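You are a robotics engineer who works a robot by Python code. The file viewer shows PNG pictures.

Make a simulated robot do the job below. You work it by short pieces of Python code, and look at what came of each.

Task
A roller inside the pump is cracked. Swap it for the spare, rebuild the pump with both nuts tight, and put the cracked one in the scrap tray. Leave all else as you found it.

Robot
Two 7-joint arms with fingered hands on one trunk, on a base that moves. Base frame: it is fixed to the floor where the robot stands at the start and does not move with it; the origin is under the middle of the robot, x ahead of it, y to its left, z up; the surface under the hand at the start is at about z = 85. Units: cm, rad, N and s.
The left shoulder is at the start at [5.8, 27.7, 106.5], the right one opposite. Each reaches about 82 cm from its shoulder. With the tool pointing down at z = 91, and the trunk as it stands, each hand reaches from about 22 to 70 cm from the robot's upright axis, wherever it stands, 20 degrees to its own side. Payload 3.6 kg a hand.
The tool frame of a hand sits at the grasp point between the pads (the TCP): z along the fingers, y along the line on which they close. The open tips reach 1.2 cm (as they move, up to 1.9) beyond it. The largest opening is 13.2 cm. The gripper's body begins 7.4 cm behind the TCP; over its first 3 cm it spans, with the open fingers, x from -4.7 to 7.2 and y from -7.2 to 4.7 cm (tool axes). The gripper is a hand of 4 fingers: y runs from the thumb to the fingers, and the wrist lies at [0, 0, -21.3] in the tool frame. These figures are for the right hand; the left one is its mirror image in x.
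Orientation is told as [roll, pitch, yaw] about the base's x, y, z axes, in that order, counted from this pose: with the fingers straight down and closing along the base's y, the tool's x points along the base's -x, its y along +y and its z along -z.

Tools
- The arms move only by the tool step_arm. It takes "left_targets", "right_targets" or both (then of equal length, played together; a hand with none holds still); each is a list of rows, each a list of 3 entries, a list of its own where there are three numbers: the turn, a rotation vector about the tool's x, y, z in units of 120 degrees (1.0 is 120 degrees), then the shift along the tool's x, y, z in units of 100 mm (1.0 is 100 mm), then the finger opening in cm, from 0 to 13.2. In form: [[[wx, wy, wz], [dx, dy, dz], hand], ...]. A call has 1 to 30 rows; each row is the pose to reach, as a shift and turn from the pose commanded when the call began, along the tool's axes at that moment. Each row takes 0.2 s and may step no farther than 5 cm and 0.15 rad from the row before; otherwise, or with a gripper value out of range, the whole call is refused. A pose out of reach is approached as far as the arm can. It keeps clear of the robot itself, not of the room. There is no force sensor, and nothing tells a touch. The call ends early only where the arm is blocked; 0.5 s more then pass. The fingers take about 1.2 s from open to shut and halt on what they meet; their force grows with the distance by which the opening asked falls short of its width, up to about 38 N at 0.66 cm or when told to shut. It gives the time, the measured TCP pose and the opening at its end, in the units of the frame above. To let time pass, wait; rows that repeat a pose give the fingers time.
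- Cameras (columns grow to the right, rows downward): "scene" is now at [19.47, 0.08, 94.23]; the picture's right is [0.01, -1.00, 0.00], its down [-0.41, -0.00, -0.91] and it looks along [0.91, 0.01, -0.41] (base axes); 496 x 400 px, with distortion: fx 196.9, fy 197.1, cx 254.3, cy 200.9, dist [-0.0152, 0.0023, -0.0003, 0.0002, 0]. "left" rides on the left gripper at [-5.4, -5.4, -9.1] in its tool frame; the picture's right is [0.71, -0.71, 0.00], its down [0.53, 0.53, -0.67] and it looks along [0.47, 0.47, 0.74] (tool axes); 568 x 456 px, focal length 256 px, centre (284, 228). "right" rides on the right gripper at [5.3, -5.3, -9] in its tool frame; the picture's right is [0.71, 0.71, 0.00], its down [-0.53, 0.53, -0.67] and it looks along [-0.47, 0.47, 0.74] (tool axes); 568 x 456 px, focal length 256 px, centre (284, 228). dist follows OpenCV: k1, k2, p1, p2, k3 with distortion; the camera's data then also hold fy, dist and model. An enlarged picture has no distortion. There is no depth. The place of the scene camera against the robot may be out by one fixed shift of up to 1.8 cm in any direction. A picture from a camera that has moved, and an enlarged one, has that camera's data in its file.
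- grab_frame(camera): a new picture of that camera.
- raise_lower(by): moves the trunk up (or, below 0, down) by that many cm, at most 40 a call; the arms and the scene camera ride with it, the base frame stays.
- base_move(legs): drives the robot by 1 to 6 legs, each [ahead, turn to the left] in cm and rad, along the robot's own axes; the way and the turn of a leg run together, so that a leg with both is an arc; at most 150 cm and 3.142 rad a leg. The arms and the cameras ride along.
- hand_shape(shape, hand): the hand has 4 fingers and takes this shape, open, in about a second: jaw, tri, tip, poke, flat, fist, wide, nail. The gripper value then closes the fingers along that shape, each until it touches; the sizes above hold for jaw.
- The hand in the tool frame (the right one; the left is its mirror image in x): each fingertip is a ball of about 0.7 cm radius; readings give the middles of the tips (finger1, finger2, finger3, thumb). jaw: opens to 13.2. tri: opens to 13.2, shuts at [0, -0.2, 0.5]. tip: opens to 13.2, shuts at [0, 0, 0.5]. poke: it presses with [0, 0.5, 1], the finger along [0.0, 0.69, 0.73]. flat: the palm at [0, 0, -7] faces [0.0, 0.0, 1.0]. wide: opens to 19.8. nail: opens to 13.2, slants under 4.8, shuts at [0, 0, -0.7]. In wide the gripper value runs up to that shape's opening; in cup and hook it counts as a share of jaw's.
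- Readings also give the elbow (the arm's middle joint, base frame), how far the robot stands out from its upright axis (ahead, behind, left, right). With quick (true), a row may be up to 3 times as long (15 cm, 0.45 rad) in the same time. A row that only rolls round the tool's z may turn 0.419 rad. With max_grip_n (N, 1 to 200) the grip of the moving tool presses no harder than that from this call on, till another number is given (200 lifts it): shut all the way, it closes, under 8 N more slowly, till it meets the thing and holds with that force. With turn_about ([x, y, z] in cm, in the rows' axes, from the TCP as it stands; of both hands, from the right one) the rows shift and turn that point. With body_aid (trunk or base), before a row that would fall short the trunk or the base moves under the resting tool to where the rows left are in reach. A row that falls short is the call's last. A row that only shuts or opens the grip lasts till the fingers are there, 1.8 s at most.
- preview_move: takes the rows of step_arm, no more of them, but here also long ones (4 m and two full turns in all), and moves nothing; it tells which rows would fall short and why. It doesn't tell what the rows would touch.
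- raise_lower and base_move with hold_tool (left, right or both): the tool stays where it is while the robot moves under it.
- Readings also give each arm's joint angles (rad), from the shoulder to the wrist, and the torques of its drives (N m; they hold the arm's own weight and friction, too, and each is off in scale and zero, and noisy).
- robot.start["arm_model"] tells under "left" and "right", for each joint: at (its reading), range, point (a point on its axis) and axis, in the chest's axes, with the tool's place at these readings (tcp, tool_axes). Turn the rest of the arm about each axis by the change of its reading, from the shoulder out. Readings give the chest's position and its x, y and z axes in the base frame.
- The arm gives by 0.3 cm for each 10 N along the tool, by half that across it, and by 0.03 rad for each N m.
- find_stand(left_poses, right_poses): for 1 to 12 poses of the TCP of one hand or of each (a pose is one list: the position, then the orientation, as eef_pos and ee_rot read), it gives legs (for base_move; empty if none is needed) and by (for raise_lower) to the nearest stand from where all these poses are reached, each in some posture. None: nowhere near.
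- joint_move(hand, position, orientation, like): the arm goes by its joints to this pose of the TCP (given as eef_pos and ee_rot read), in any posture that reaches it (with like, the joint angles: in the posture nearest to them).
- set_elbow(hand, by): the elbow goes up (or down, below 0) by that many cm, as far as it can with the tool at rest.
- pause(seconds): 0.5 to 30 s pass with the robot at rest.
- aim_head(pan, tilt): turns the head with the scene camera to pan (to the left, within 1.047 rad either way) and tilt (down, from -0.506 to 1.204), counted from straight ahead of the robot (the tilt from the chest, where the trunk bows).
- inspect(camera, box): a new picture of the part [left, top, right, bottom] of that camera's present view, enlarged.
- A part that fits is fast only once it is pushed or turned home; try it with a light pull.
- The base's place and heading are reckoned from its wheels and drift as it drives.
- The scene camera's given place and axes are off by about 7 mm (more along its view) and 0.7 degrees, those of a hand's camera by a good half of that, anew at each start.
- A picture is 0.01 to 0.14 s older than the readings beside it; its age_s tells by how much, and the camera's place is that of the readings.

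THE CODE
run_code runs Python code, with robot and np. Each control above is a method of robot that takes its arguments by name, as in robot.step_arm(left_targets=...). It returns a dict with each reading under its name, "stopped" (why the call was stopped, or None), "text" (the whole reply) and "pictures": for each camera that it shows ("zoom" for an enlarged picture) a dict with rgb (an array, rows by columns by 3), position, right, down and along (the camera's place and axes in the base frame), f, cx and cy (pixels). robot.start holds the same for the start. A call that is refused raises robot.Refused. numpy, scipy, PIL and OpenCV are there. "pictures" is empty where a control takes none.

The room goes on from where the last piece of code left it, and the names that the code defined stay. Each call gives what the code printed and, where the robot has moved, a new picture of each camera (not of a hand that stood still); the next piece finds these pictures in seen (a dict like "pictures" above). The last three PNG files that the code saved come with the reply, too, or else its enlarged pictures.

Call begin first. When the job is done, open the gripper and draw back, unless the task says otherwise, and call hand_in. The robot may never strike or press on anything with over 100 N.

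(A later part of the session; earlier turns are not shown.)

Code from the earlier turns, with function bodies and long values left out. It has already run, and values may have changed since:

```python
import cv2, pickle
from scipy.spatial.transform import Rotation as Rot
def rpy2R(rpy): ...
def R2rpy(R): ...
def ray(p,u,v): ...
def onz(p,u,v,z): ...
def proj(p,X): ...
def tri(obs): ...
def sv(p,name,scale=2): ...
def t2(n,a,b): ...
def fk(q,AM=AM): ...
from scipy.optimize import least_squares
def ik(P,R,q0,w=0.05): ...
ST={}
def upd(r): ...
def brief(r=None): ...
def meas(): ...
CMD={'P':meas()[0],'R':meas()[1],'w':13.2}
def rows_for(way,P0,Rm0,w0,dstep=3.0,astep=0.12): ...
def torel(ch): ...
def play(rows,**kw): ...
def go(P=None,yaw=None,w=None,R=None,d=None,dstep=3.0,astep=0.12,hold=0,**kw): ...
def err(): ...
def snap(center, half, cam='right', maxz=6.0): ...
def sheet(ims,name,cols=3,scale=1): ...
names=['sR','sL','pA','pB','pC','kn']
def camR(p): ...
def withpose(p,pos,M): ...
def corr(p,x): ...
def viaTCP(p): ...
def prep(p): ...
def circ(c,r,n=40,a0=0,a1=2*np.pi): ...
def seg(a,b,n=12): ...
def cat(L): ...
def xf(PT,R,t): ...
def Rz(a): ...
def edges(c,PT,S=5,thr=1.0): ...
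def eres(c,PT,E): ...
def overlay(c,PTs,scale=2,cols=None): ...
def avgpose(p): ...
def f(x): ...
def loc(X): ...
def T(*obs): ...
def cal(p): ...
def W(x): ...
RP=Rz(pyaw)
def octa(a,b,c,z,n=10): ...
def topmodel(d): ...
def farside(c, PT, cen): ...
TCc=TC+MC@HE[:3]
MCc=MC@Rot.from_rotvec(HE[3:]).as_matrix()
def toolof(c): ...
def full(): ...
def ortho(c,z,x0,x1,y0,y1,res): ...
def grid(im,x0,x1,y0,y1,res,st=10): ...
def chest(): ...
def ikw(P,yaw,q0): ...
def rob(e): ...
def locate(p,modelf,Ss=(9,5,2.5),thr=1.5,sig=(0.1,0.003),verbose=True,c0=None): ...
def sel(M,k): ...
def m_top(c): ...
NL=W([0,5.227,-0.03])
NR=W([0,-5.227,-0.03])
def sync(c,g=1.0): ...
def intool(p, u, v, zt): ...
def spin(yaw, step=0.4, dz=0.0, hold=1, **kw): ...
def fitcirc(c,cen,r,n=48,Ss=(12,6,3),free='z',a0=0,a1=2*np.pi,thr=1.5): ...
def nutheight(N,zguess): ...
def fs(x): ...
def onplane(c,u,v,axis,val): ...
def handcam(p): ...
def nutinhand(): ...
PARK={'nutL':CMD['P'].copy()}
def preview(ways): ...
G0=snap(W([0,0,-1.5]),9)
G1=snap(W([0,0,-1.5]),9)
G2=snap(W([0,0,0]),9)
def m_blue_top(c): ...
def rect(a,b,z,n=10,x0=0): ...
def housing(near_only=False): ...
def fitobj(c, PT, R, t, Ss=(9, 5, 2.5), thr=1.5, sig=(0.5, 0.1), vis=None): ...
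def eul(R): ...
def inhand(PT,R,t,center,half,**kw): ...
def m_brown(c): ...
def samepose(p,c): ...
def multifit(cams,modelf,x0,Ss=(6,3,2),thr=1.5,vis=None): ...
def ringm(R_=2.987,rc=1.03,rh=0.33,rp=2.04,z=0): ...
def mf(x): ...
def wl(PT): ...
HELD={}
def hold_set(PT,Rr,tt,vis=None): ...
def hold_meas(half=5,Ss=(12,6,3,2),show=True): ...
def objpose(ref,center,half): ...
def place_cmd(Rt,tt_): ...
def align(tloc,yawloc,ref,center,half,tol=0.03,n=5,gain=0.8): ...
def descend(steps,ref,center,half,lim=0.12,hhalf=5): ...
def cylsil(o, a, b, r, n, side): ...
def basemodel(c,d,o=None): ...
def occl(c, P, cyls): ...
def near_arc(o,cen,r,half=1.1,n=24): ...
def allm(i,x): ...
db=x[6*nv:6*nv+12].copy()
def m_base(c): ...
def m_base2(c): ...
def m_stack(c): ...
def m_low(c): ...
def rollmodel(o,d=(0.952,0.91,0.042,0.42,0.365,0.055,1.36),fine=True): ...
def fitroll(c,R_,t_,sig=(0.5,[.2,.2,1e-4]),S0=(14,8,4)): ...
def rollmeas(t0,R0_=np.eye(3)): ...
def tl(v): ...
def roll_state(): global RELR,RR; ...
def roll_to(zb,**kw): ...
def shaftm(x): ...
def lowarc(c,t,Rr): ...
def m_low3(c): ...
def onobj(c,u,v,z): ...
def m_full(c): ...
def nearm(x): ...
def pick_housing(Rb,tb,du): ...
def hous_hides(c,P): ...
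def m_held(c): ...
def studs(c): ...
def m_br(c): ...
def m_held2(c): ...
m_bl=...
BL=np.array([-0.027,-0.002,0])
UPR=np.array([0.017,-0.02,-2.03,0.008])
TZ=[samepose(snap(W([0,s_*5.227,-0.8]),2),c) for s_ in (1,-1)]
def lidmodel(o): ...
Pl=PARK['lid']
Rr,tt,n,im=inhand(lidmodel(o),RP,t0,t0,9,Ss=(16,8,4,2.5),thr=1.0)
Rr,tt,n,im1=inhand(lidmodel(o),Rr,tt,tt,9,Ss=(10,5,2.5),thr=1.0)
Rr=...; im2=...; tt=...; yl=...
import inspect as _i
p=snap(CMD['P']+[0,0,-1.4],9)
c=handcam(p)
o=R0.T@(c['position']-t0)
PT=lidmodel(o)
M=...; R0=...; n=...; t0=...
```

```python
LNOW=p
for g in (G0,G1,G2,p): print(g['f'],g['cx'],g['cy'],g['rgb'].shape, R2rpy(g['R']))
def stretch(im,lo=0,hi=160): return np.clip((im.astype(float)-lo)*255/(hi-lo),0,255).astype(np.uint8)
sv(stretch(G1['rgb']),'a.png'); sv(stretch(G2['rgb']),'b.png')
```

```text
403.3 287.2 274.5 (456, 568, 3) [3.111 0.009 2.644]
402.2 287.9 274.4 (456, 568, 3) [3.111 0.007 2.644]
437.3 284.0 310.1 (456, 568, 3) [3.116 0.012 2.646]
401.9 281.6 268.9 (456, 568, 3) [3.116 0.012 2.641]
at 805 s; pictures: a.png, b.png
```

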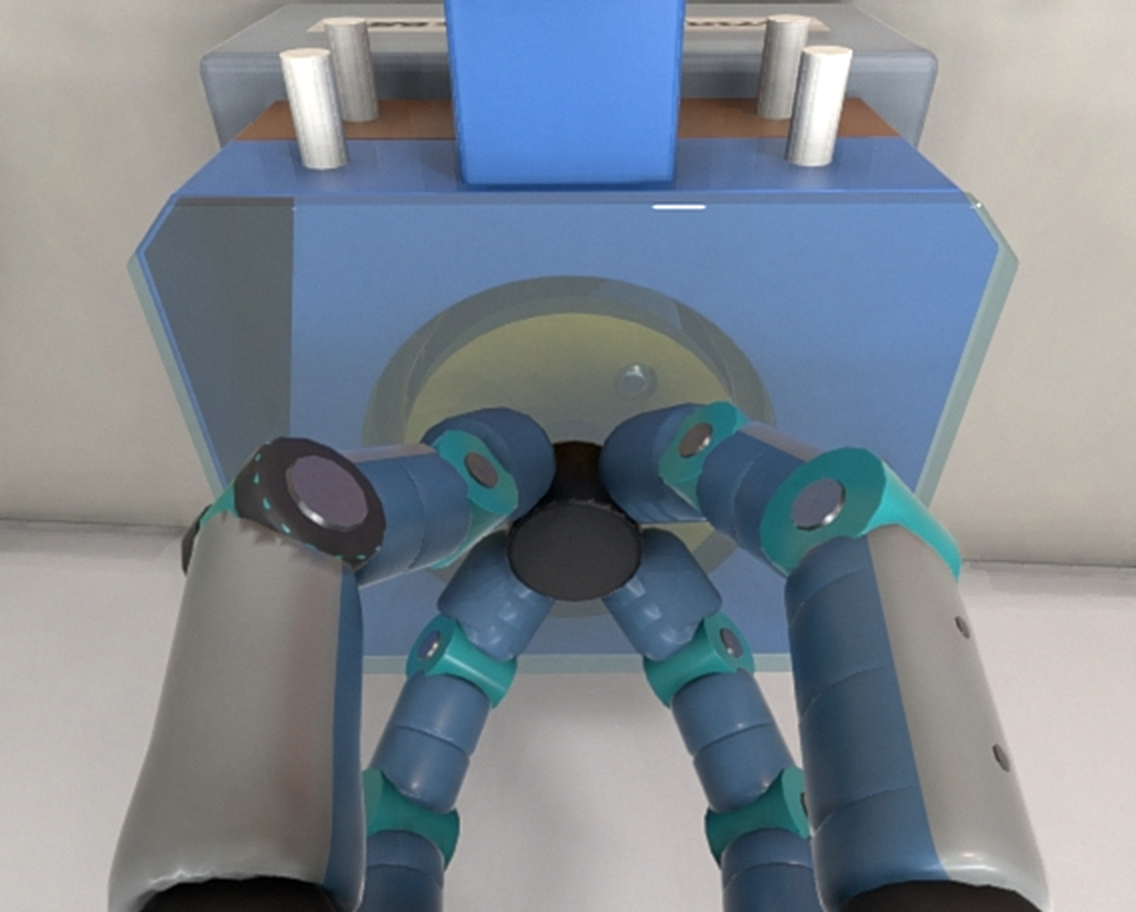

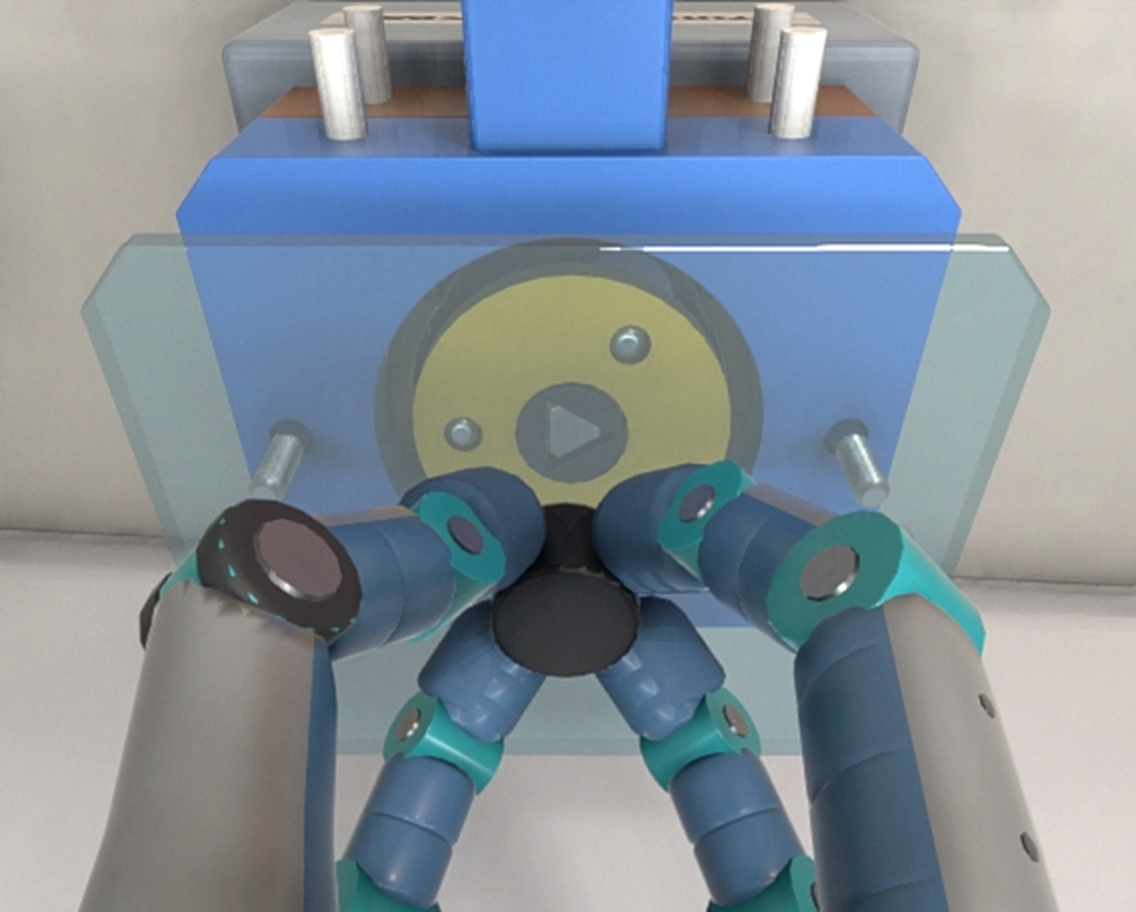

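```python
def lidm(d):
    a,b,ch,th,kr,kh,kb=d
    L=[seg((-a,-b+ch+.2,-th),(-a,b-ch-.2,-th),24),
       seg((-a+ch+.1,b,0),(-1.6,b,0),14),seg((-a+ch+.1,-b,0),(-1.6,-b,0),14),
       seg((a,-1.2,0),(a,1.2,0),12),
       seg((-a+ch*.4,b-ch*.6,0),(-a+ch*.9,b-ch*.1,0),4),seg((-a+ch*.4,-b+ch*.6,0),(-a+ch*.9,-b+ch*.1,0),4),
       circ([0,0,kh],kr,20,-1.6,1.6),circ([0,0,0],kb,3,np.pi-.2,np.pi+.2)]
    return cat(L)
dl=np.array([4.806,6.209,0.8,0.52,1.08,1.36,1.08])
def camhand(p): return withpose(p,TCc,MCc)   # in tool frame
Rtool=rpy2R([0,0,-0.646])
Rl0=Rtool.T@RP; tl0=np.array([0,0,1.42])
ims=[];fits={}
for nm,g in (('G1',G1),('G2',G2),('now',LNOW)):
    g=dict(g);g.pop('g',None);prep(g);c=camhand(g)
    R_,t_,n,M=fitobj(c,lidm(dl),Rl0,tl0,Ss=(10,6,3,2),thr=0.8,sig=(0.3,0.03))
    fits[nm]=(c,R_,t_)
    print(nm,RP.T@Rtool@t_,eul(Rtool@R_),n,len(M[0]))
    ims.append(overlay(c,M,1.5))
sheet(ims,'a.png',2,1)
```

```text
G1 [ 0.253 -0.033  1.064] [ 0.029 -0.023  0.014] 28 95
G2 [0.247 0.066 1.237] [-0.002 -0.002  0.063] 27 95
now [0.15  0.261 1.113] [-0.005 -0.007  0.014] 19 95
at 805 s; pictures: a.png
```

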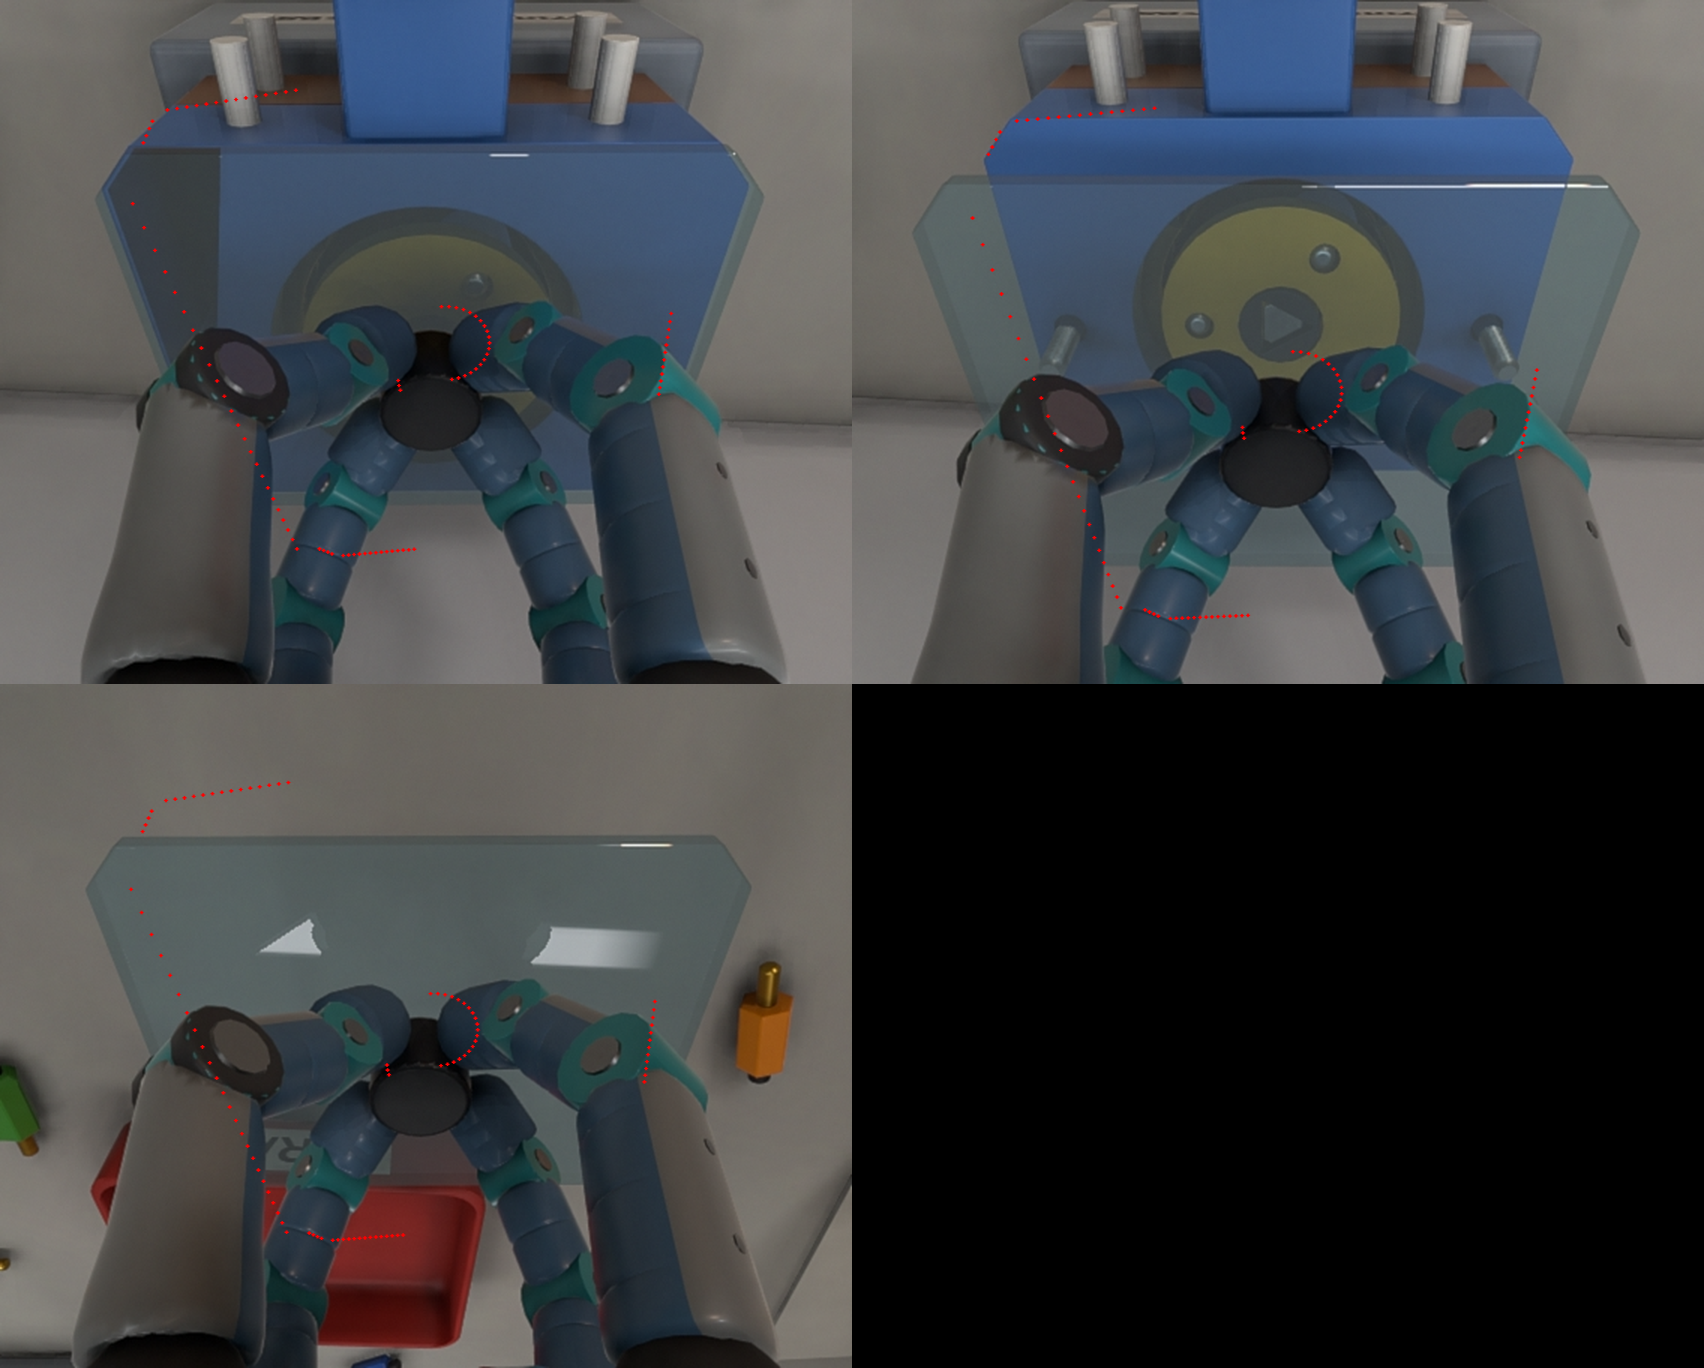

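```python
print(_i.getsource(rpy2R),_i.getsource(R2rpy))
R0=np.diag([-1.,1,-1])
print(rpy2R([0,0,-0.65]),CMD['R'],R2rpy(CMD['R']))
# which globals do my helpers rely on?
import types
used=set()
for k,v in list(globals().items()):
    if isinstance(v,types.FunctionType) and v.__globals__ is globals():
        def names(co):
            s=set(co.co_names)
            for c_ in co.co_consts:
                if isinstance(c_,types.CodeType): s|=names(c_)
            return s
        used|=names(v.__code__)
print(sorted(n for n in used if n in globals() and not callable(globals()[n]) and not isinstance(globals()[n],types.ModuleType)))
Rtool=rpy2R([0,0,-0.646])
Rl0=Rtool.T@RP; tl0=np.array([0,0,1.42])
ims=[];fits={}
for nm,g in (('G1',G1),('G2',G2),('now',LNOW)):
    g=dict(g);g.pop('g',None);prep(g);c=camhand(g)
    R_,t_,n,M=fitobj(c,lidm(dl),Rl0,tl0,Ss=(10,6,3,2),thr=0.8,sig=(0.3,0.03))
    fits[nm]=(c,R_,t_)
    print(nm,RP.T@Rtool@t_,eul(Rtool@R_),n,len(M[0]))
    ims.append(overlay(c,M,1.5))
sheet(ims,'a.png',2,1)
```

```text
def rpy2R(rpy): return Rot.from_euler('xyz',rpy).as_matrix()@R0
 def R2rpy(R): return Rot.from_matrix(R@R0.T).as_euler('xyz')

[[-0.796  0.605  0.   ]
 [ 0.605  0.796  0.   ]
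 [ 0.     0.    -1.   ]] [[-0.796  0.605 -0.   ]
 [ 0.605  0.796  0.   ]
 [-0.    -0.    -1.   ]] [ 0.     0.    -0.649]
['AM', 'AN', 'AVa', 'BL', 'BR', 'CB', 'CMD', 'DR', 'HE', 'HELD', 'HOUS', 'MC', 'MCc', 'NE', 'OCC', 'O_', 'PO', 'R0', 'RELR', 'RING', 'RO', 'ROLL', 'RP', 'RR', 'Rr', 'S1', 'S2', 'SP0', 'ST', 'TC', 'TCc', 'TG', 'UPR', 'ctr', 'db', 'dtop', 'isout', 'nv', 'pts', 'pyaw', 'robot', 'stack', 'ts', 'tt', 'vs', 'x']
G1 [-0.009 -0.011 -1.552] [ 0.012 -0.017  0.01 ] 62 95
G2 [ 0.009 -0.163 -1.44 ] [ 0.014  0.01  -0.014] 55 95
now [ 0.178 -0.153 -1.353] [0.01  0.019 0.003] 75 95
at 805 s; pictures: a.png
```

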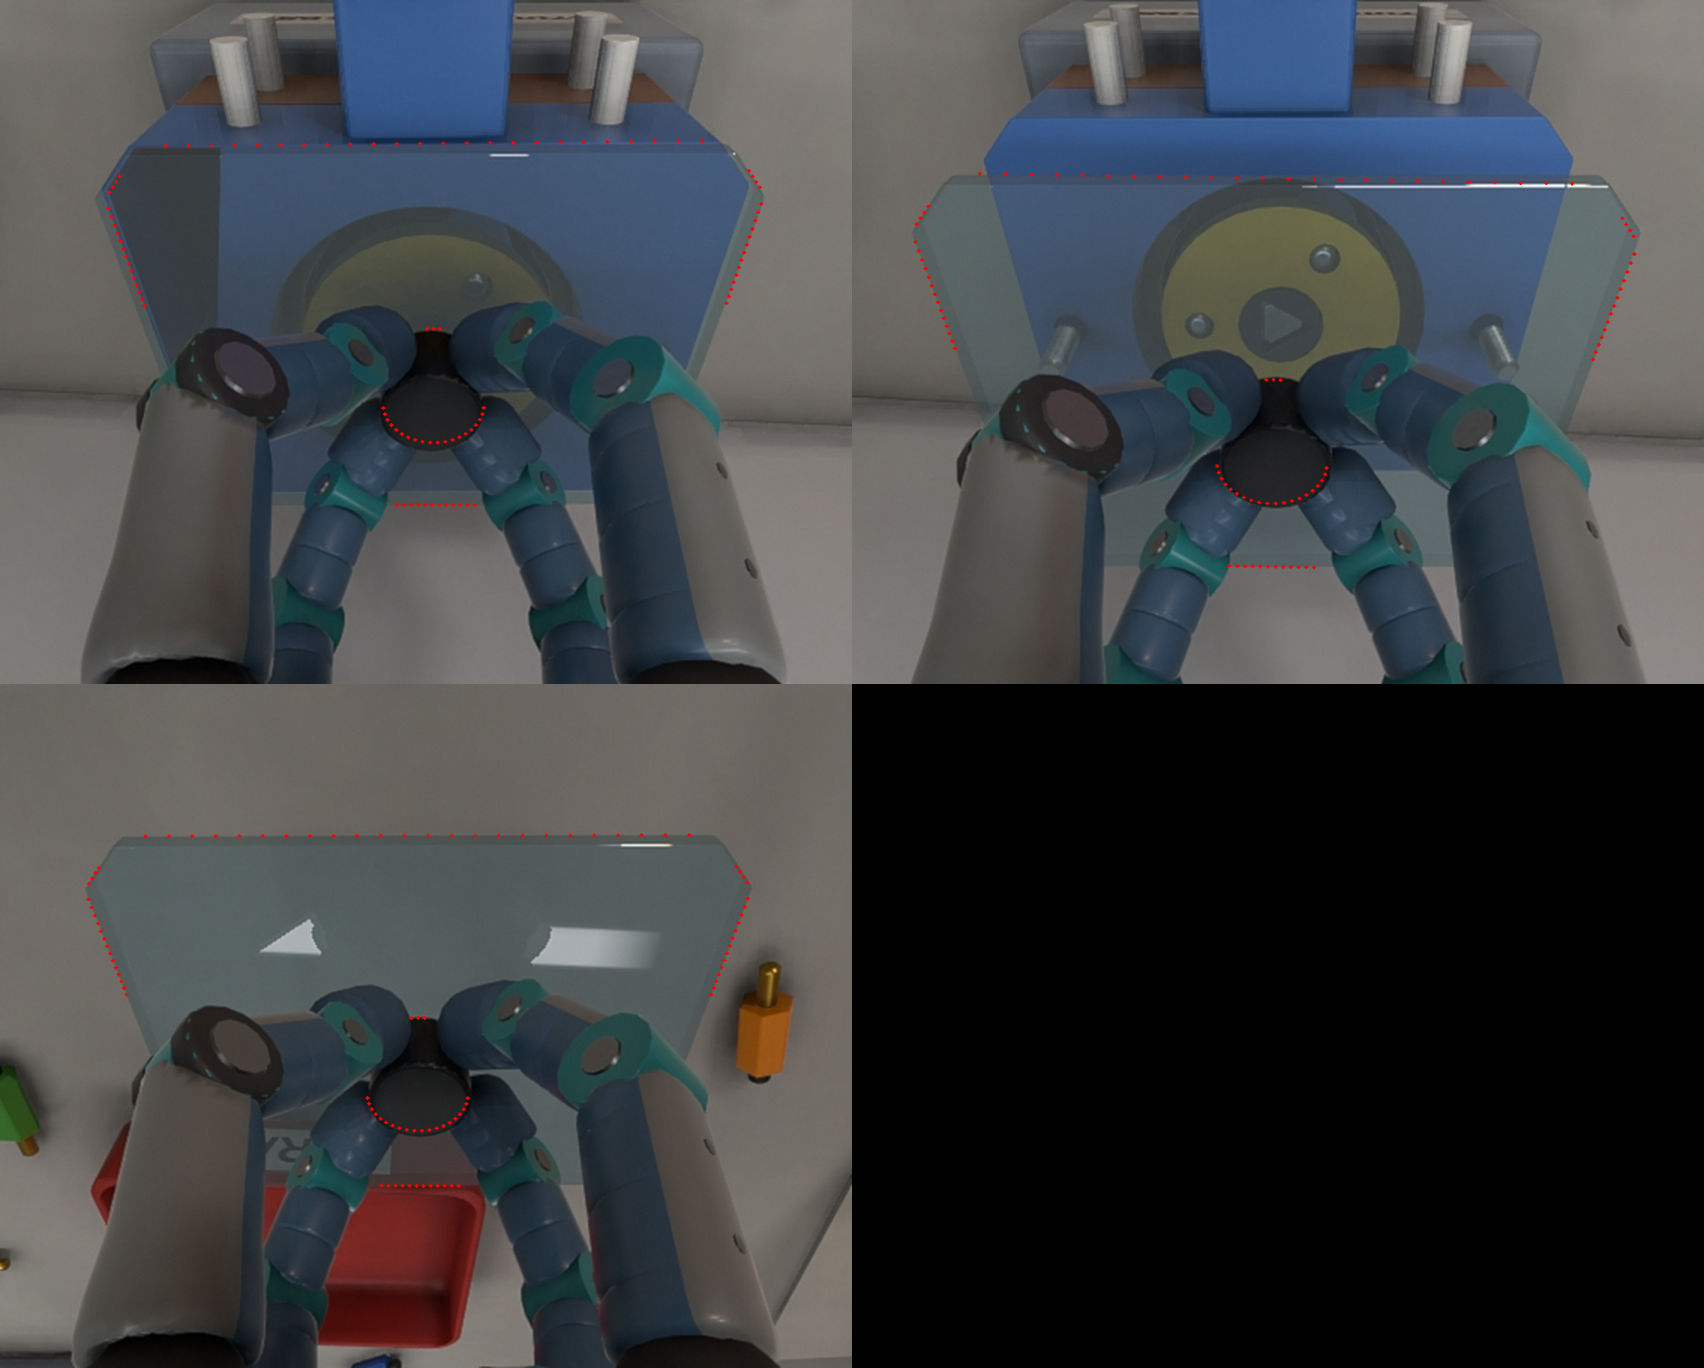

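```python
picks={'G1':dict(cl=(128,263),cr=(1018,260),far=(575,672),kf=(575,600),kb=(577,441),nb=(575,194)),
       'G2':dict(cl=(82,311),cr=(1050,308),bl=(133,235),br=(1000,234),far=(565,755),kf=(565,676),kb=(567,504),nb=(566,234.5)),
       'now':dict(cl=(114,274),cr=(1002,271),bl=(163,205),br=(954,202),far=(560,668),kf=(561,602),kb=(565,446),nb=(558,203.5))}
def lidpts(d):
    a,b,ch,th,kr,kh,kb=d
    return dict(cl=(-a+ch,-b,0),cr=(-a+ch,b,0),bl=(-a,-b+ch,-th),br=(-a,b-ch,-th),far=(a,0,0),kf=(kr,0,kh),kb=(-kb,0,0),nb=(-a,0,-th))
names=['G1','G2','now']
cams={k:fits[k][0] for k in names}
def lpose(x): return Rot.from_rotvec(x[3:]).as_matrix()@Rl0,tl0+x[:3]
dl0=np.array([4.806,6.209,0.8,0.52,1.05,1.40,1.05]); sd=np.array([.01,.01,.05,.02,.05,.1,.05])
def res(X):
    d=X[18:];Pn=lidpts(d);out=[(d-dl0)/sd]
    for i,k in enumerate(names):
        R_,t_=lpose(X[6*i:6*i+6])
        for q,uv in picks[k].items():
            e=proj(cams[k],R_@np.array(Pn[q])+t_)[0]-np.array(uv)/2
            out.append(e/np.array([3,0.5] if q in('far','kf','kb','nb') else [0.7,0.7]))
    return np.concatenate(out)
X=least_squares(res,np.r_[np.zeros(18),dl0],x_scale=0.01).x
print(X[18:])
def show(X):
    for i,k in enumerate(names):
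        R_,t_=lpose(X[6*i:6*i+6]); print(k,RP.T@Rtool@t_,eul(Rtool@R_))
show(X)
for S_ in (2,1.5):
    EE=[edges(cams[k],xf(lidm(X[18:]),*lpose(X[6*i:6*i+6])),S=S_,thr=0.6) for i,k in enumerate(names)]
    def res2(X): return np.concatenate([(X[18:]-dl0)/sd]+[rob(eres(cams[k],xf(lidm(X[18:]),*lpose(X[6*i:6*i+6])),EE[i])/0.35) for i,k in enumerate(names)])
    X=least_squares(res2,X,x_scale=0.01).x
    print(X[18:]); show(X)
    for i,k in enumerate(names):
        e=eres(cams[k],xf(lidm(X[18:]),*lpose(X[6*i:6*i+6])),EE[i]); print(k,len(e),np.median(abs(e)),(abs(e)<0.6).sum())
XL=X.copy()
sheet([overlay(cams[k],xf(lidm(X[18:]),*lpose(X[6*i:6*i+6])),1.5) for i,k in enumerate(names)],'a.png',2,1)
```

```text
[4.808 6.208 0.747 0.511 1.08  1.518 1.068]
G1 [-0.014 -0.07  -1.492] [-0.011  0.002 -0.004]
G2 [-0.021 -0.068 -1.463] [-0.005  0.005 -0.002]
now [ 0.209 -0.103 -1.393] [-0.01   0.021 -0.003]
[4.802 6.211 0.767 0.519 1.077 1.539 1.08 ]
G1 [-0.037 -0.083 -1.434] [-0.004  0.003 -0.001]
G2 [-0.046 -0.094 -1.429] [ 0.005  0.002 -0.001]
now [ 0.179 -0.112 -1.356] [-0.006  0.017 -0.002]
G1 95 0.08406347297091271 81
G2 95 0.0666595353165211 92
now 95 0.06305831870300861 94
[4.802 6.211 0.768 0.518 1.078 1.541 1.079]
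G1 [-0.039 -0.083 -1.434] [-0.004  0.003 -0.001]
G2 [-0.048 -0.094 -1.429] [ 0.005  0.002 -0.001]
now [ 0.178 -0.113 -1.355] [-0.005  0.017 -0.002]
G1 95 0.07932852011175591 81
G2 95 0.06362585902090372 92
now 95 0.06749087045772417 95
at 805 s; pictures: a.png
```

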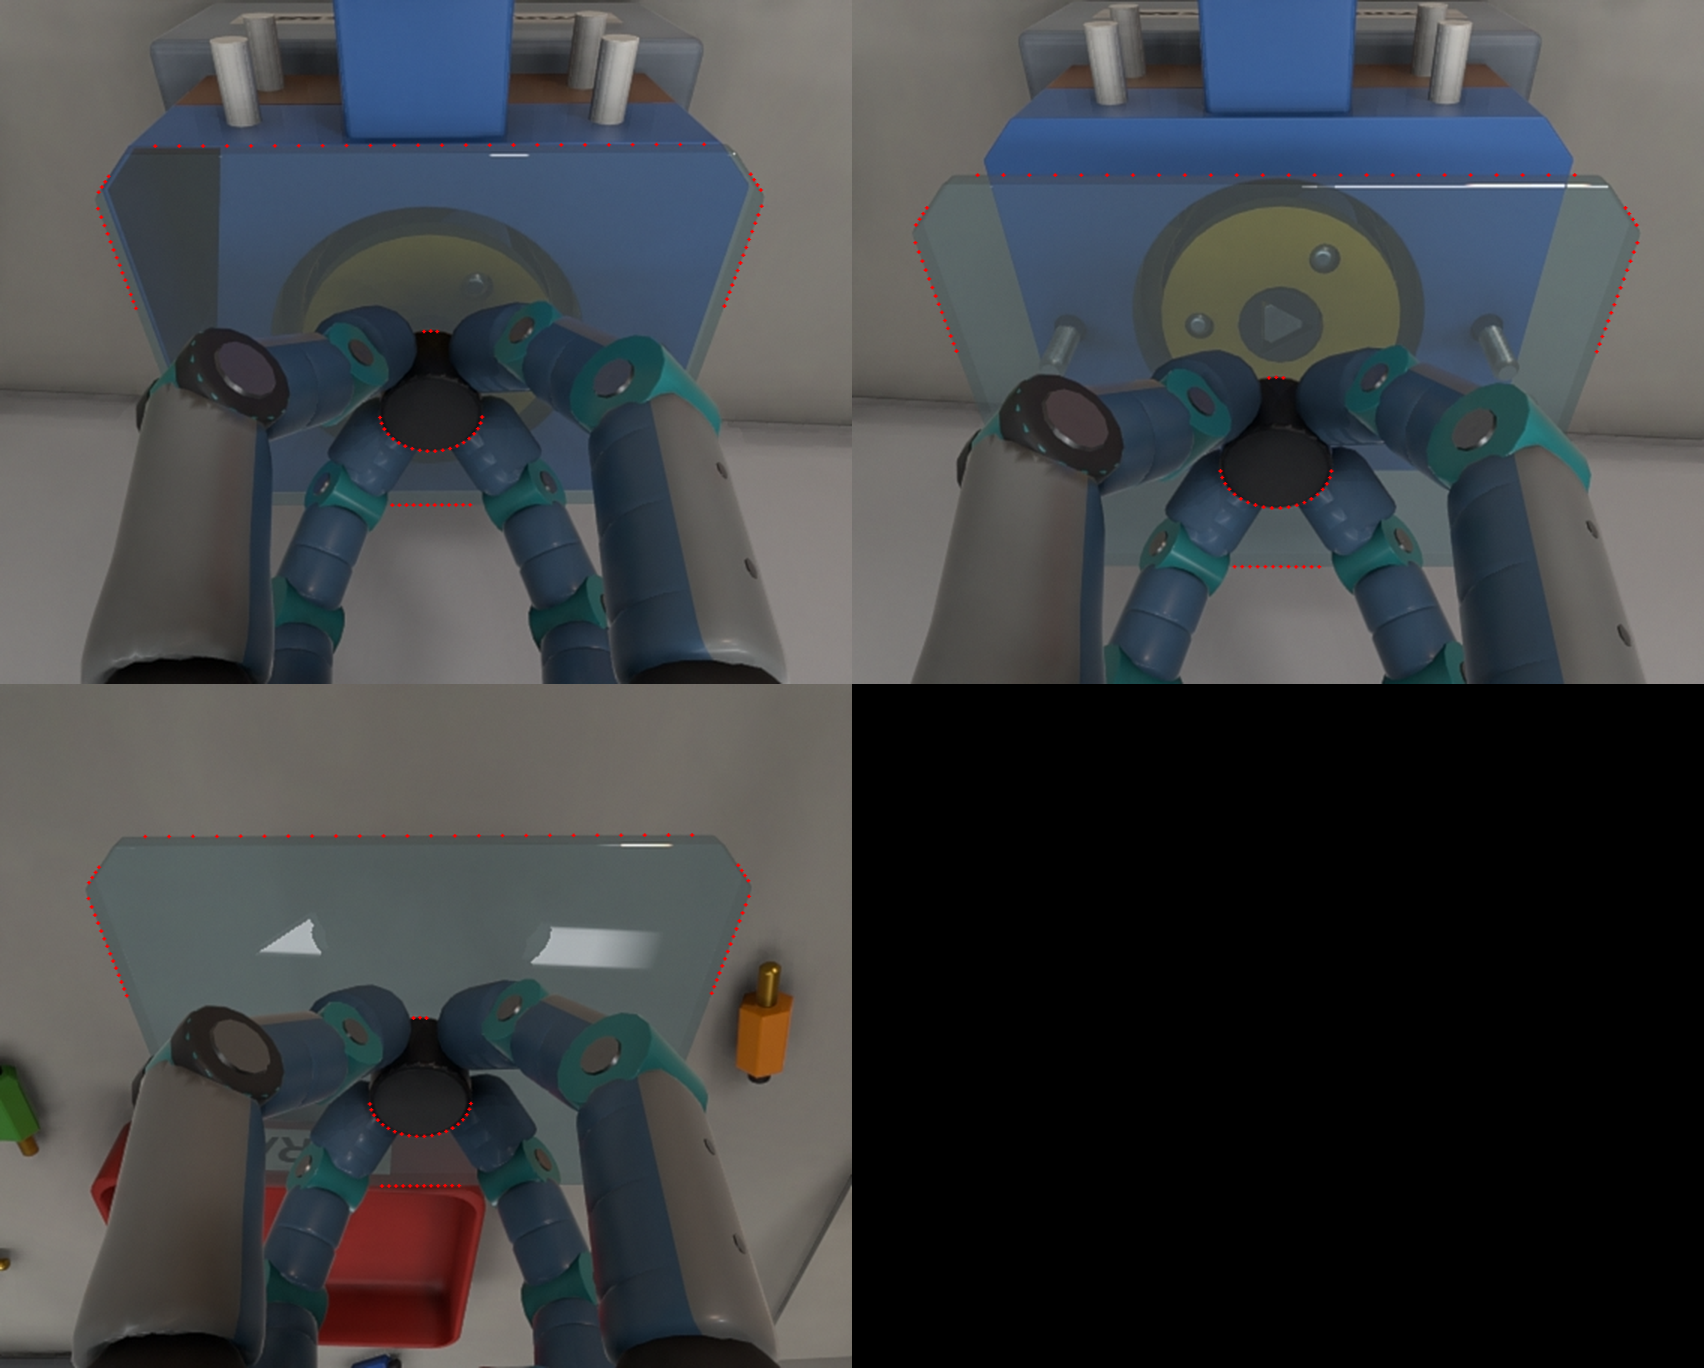

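```python
dl=XL[18:].copy(); LIDM=lidm(dl)
R_,t_=lpose(XL[12:18])
hold_set(LIDM,CMD['R']@R_,CMD['P']+CMD['R']@t_)
# the original pose of the lid, for reference
for i,(k,g) in enumerate((('G1',G1),('G2',G2))):
    g=dict(g);g.pop('g',None)
    cc=locate(g,m_top if k=='G1' else m_bl,verbose=False)
    Ra,ta=lpose(XL[6*i:6*i+6]); print(k,cc['nin'],loc(cc['TP']+cc['TR']@ta),eul(cc['TR']@Ra))
go([47.3,8.7,102.5],dstep=2.5)
go([70,3,102.5],dstep=2.5)
P_,Rq=place_cmd(RP,W([0,0,2.5]))
print(P_,R2rpy(Rq))
go(P_,R=Rq,dstep=2.0,hold=3)
hold_meas(9,Ss=(4,2.5,1.5))
print(HELD['n'])
pz=snap(W([0,0,-1]),8)
cc=locate(pz,m_bl)
print(loc(cc['TP']+cc['TR']@HELD['t']),eul(cc['TR']@HELD['R']))
sheet([HELD['im'],overlay(cc,cc['M'],1)],'a.png',2,1.5)
```

```text
G1 55 [-0.009  0.063 -1.378] [-0.006  0.006 -0.   ]
G2 119 [ 0.101 -0.055  1.66 ] [ 0.003  0.001 -0.001]
[ 83.111  -8.532 102.107] [ 0.016 -0.008 -0.644]
  in hand: moved [ 0.018 -0.    -0.009] [ 0.002 -0.008  0.001] n 93
93
  locate: inl 143/264 med 0.20 tool [ 83.154  -8.403 101.994] [ 0.009 -0.011 -0.645] d [ 0.044  0.129 -0.113] corr [-0.062  0.059  0.049]
[0.076 0.111 2.378] [-0.005 -0.005  0.001]
at 812 s; pictures: scene, right, a.png
```

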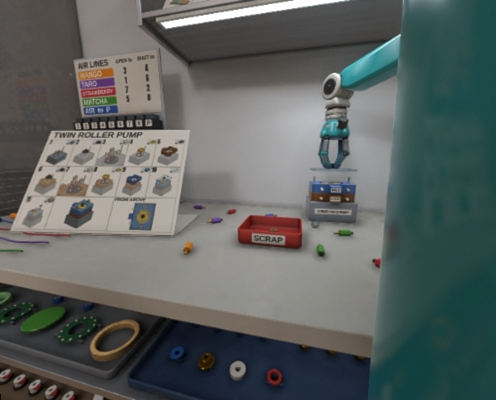

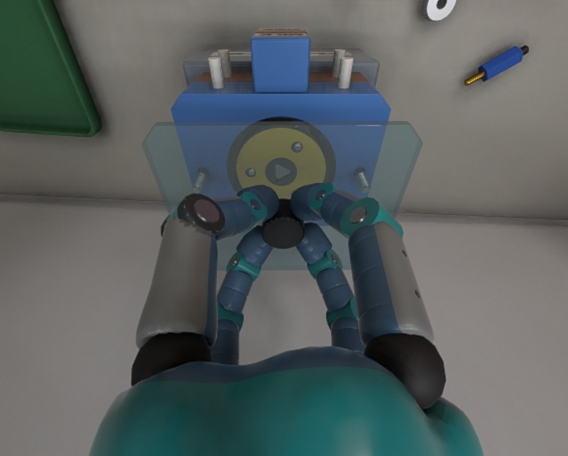

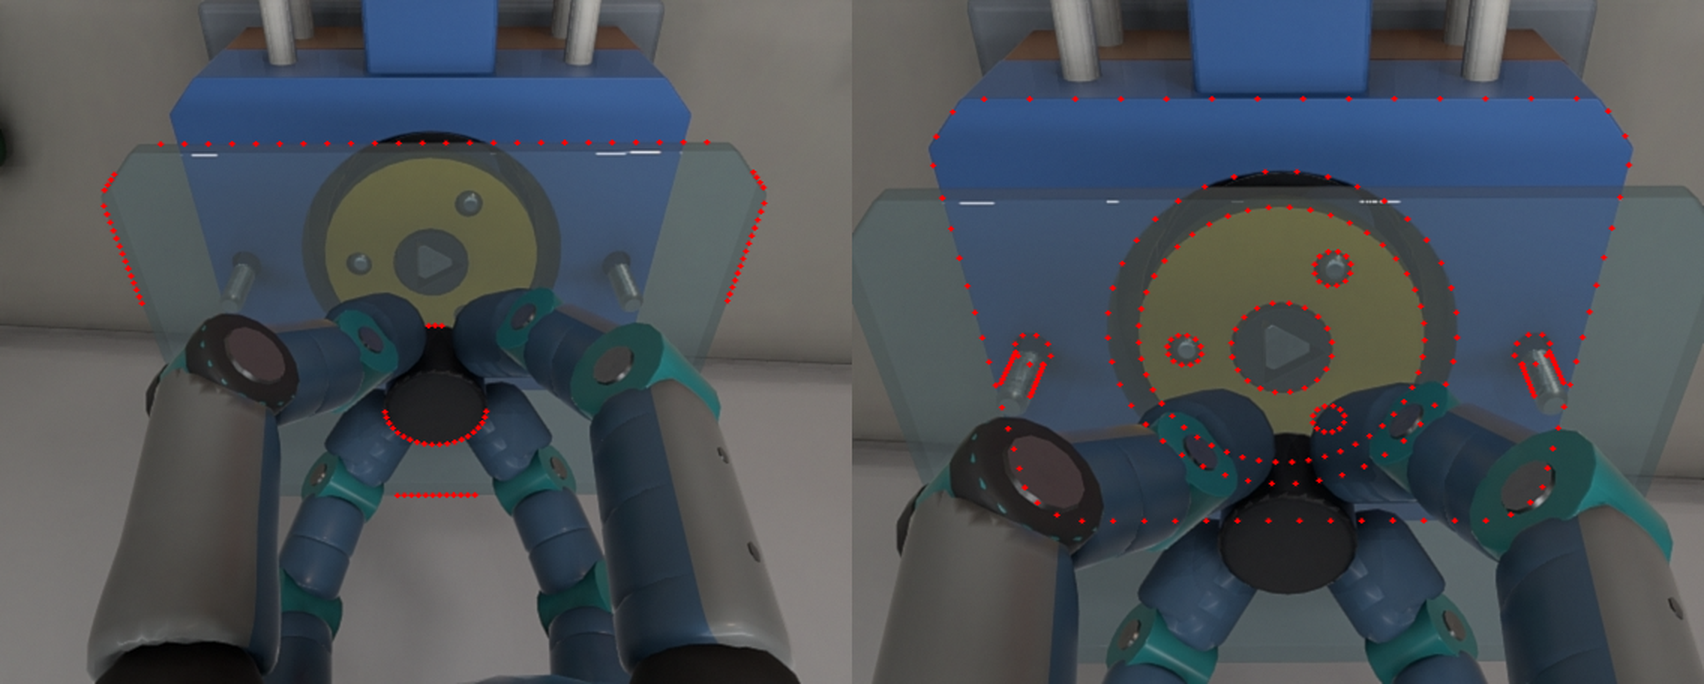

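```python
FP=np.array([(0,456),(0,330),(120,330),(158,215),(178,200),(196,190),(240,186),(262,182),(284,198),(305,181),(335,179),(350,193),(378,194),(408,220),(450,330),(568,330),(568,456)],np.float32)
def notfinger(c,M):
    X=M[0]-np.array(c['position']); z=X@np.array(c['along'])
    uv=np.stack([284+255.6*(X@np.array(c['right']))/z,228+255.6*(X@np.array(c['down']))/z],1)
    return np.array([cv2.pointPolygonTest(FP,(float(u),float(v)),True)<-1 for u,v in uv])
def m_blv(c):
    M=m_bl(c); return sel(M,notfinger(c,M))
pz=snap(W([-1,0,-1]),7.2)
cc=locate(pz,m_blv)
print(loc(cc['TP']+cc['TR']@HELD['t']),eul(cc['TR']@HELD['R']), db)
ims=[]
for N in (NL,NR):
    q=snap(N+[0,0,-0.8],1.5); q=samepose(q,cc) if samepose.__code__.co_argcount==2 else q
    prep(q)
    o_=loc(q['position']); S_=loc(N)*[1,1,0]; sd_=np.cross(S_-o_,[0,0,1])
    M=wl(cat([cylsil(o_,S_+[0,0,-1.7],S_+[0,0,-0.3],db[3],8,k*sd_) for k in(-1,1)]+[circ(S_+[0,0,-0.03],db[3],16)]))
    q2=dict(q);q2['rgb']=stretch(q['rgb'],30,150)
    ims.append(overlay(q2,M,1.4))
sheet(ims,'a.png',2,1)
```

```text
locate: inl 127/187 med 0.16 tool [ 83.144  -8.402 101.997] [ 0.01  -0.012 -0.645] d [ 0.033  0.131 -0.11 ] corr [-0.058  0.033  0.04 ]
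[0.067 0.114 2.381] [-0.005 -0.007  0.001] [  5.445   6.762   0.159   0.296   0.001   0.008   0.001  -9.182 -10.84    5.3     5.558  -0.   ]
at 812 s; pictures: a.png
```

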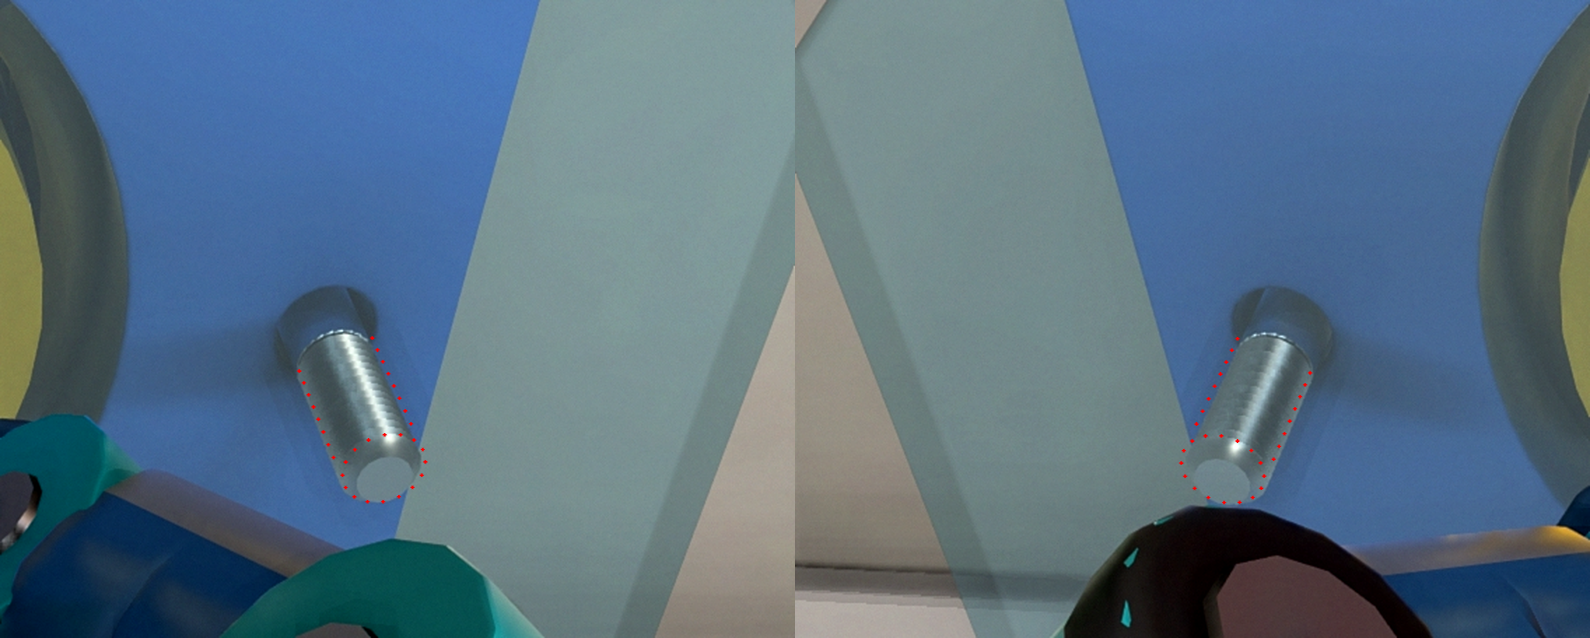

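```python
def studfit(cc,zt=-0.03,show=True):
    out=[];ims=[]
    for N in (NL,NR):
        q=samepose(snap(N+[0,0,-0.8],1.5),cc); o_=loc(q['position'])
        def mdl(x):
            S_=np.array([x[0],x[1],0]); sd_=np.cross(S_-o_,[0,0,1])
            return wl(cat([cylsil(o_,S_+[0,0,-1.5],S_+[0,0,-0.3],x[3],14,k*sd_) for k in(-1,1)]+[circ(S_+[0,0,x[2]],x[4],24)]))
        x0=np.array([0.08,loc(N)[1],zt,0.296,0.205]);x=x0.copy()
        for S in (6,3,2):
            E=edges(q,mdl(x),S=S,thr=0.8)
            x=least_squares(lambda x:np.r_[rob(eres(q,mdl(x),E)/0.6),(x-x0)[2:]/[0.1,0.02,0.03]],x,x_scale=0.01).x
        print(x,np.median(abs(eres(q,mdl(x),E))),E[2].sum()); out.append(x)
        q2=dict(q);q2['rgb']=stretch(q['rgb'],30,150); ims.append(overlay(q2,mdl(x),1.4))
    if show: sheet(ims,'a.png',2,1)
    return np.array(out)
SF=studfit(cc)
print(BL,UPR)
```

```text
[ 0.101  5.253 -0.029  0.299  0.199] 0.10255881235490066 52
[ 0.116 -5.256 -0.029  0.299  0.201] 0.10051700301348263 52
[-0.027 -0.002  0.   ] [ 0.017 -0.02  -2.03   0.008]
at 812 s; pictures: a.png
```

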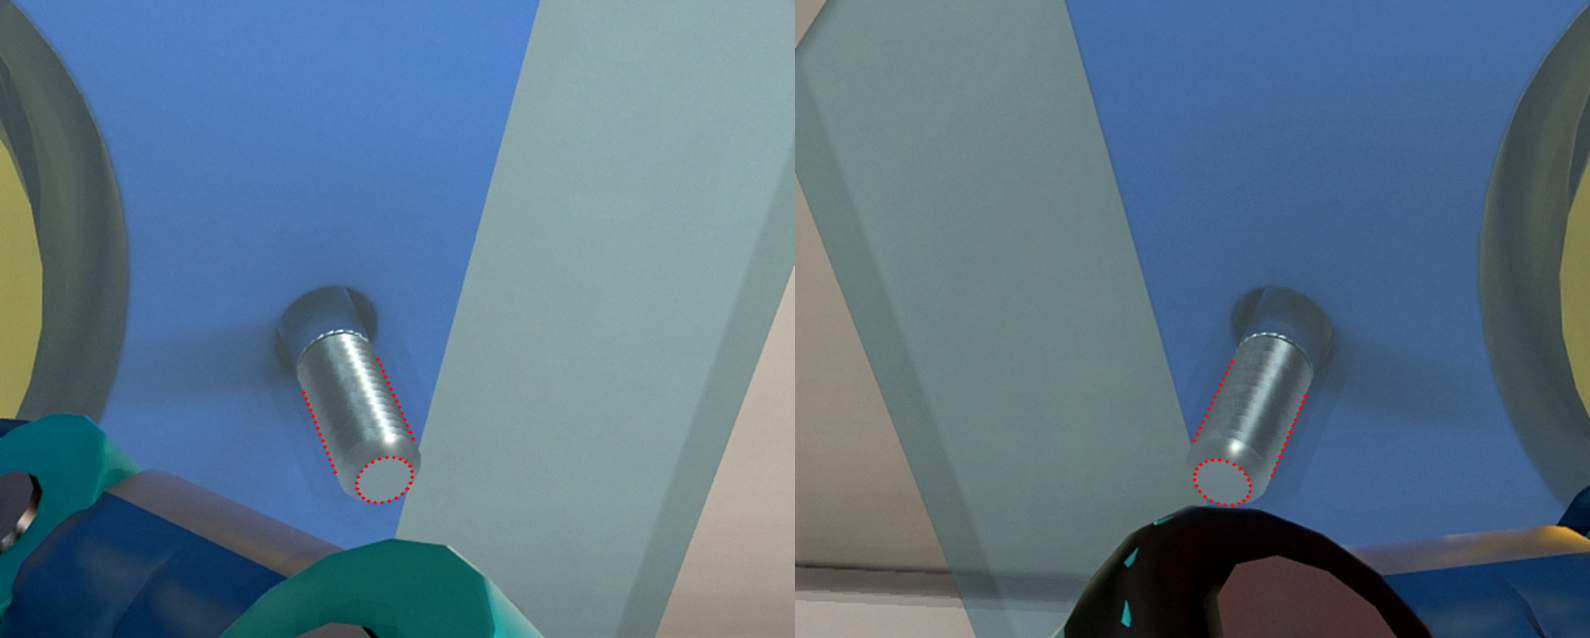

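```python
def lidstate(ref=m_blv):
    hold_meas(9,Ss=(3,2,1.5),show=False)
    c_=locate(snap(W([-1,0,-1]),7.2),ref,verbose=False,Ss=(6,3,2))
    Ro,to=c_['TR']@HELD['R'],c_['TP']+c_['TR']@HELD['t']
    print('  lid',loc(to),eul(Ro),'n',HELD['n'],c_['nin'],'toolerr',c_['TP']-CMD['P'],'inhand',HELD['t'])
    return c_,Ro,to
sync(cc,1.0)
P_,Rq=place_cmd(RP,W([0.08,0,0.95])); go(P_,R=Rq,dstep=0.4,hold=3)
cc,e_,er_=align([0.08,0,0.9],0,m_blv,W([-1,0,-1]),7.2,tol=0.035,n=5,gain=0.8)
cc,Ro,to=lidstate()
sheet([HELD['im'],overlay(cc,cc['M'],1)],'a.png',2,1.5)
```

```text
align 0 err [-0.078 -0.101  0.134] [ 0.004 -0.007  0.001] inl 106
  align 1 err [ 0.024 -0.03   0.038] [0.002 0.003 0.002] inl 103
  align 2 err [ 0.031 -0.036  0.044] [0.002 0.003 0.001] inl 106
  align 3 err [ 0.061  0.022 -0.056] [0.002 0.003 0.001] inl 103
  align 4 err [-0.008  0.062 -0.046] [0.002 0.002 0.001] inl 101
  lid [0.089 0.057 0.89 ] [ 0.005 -0.004  0.001] n 94 103 toolerr [-0.015  0.058 -0.044] inhand [-0.237  0.066  1.33 ]
at 818 s; pictures: scene, right, a.png
```

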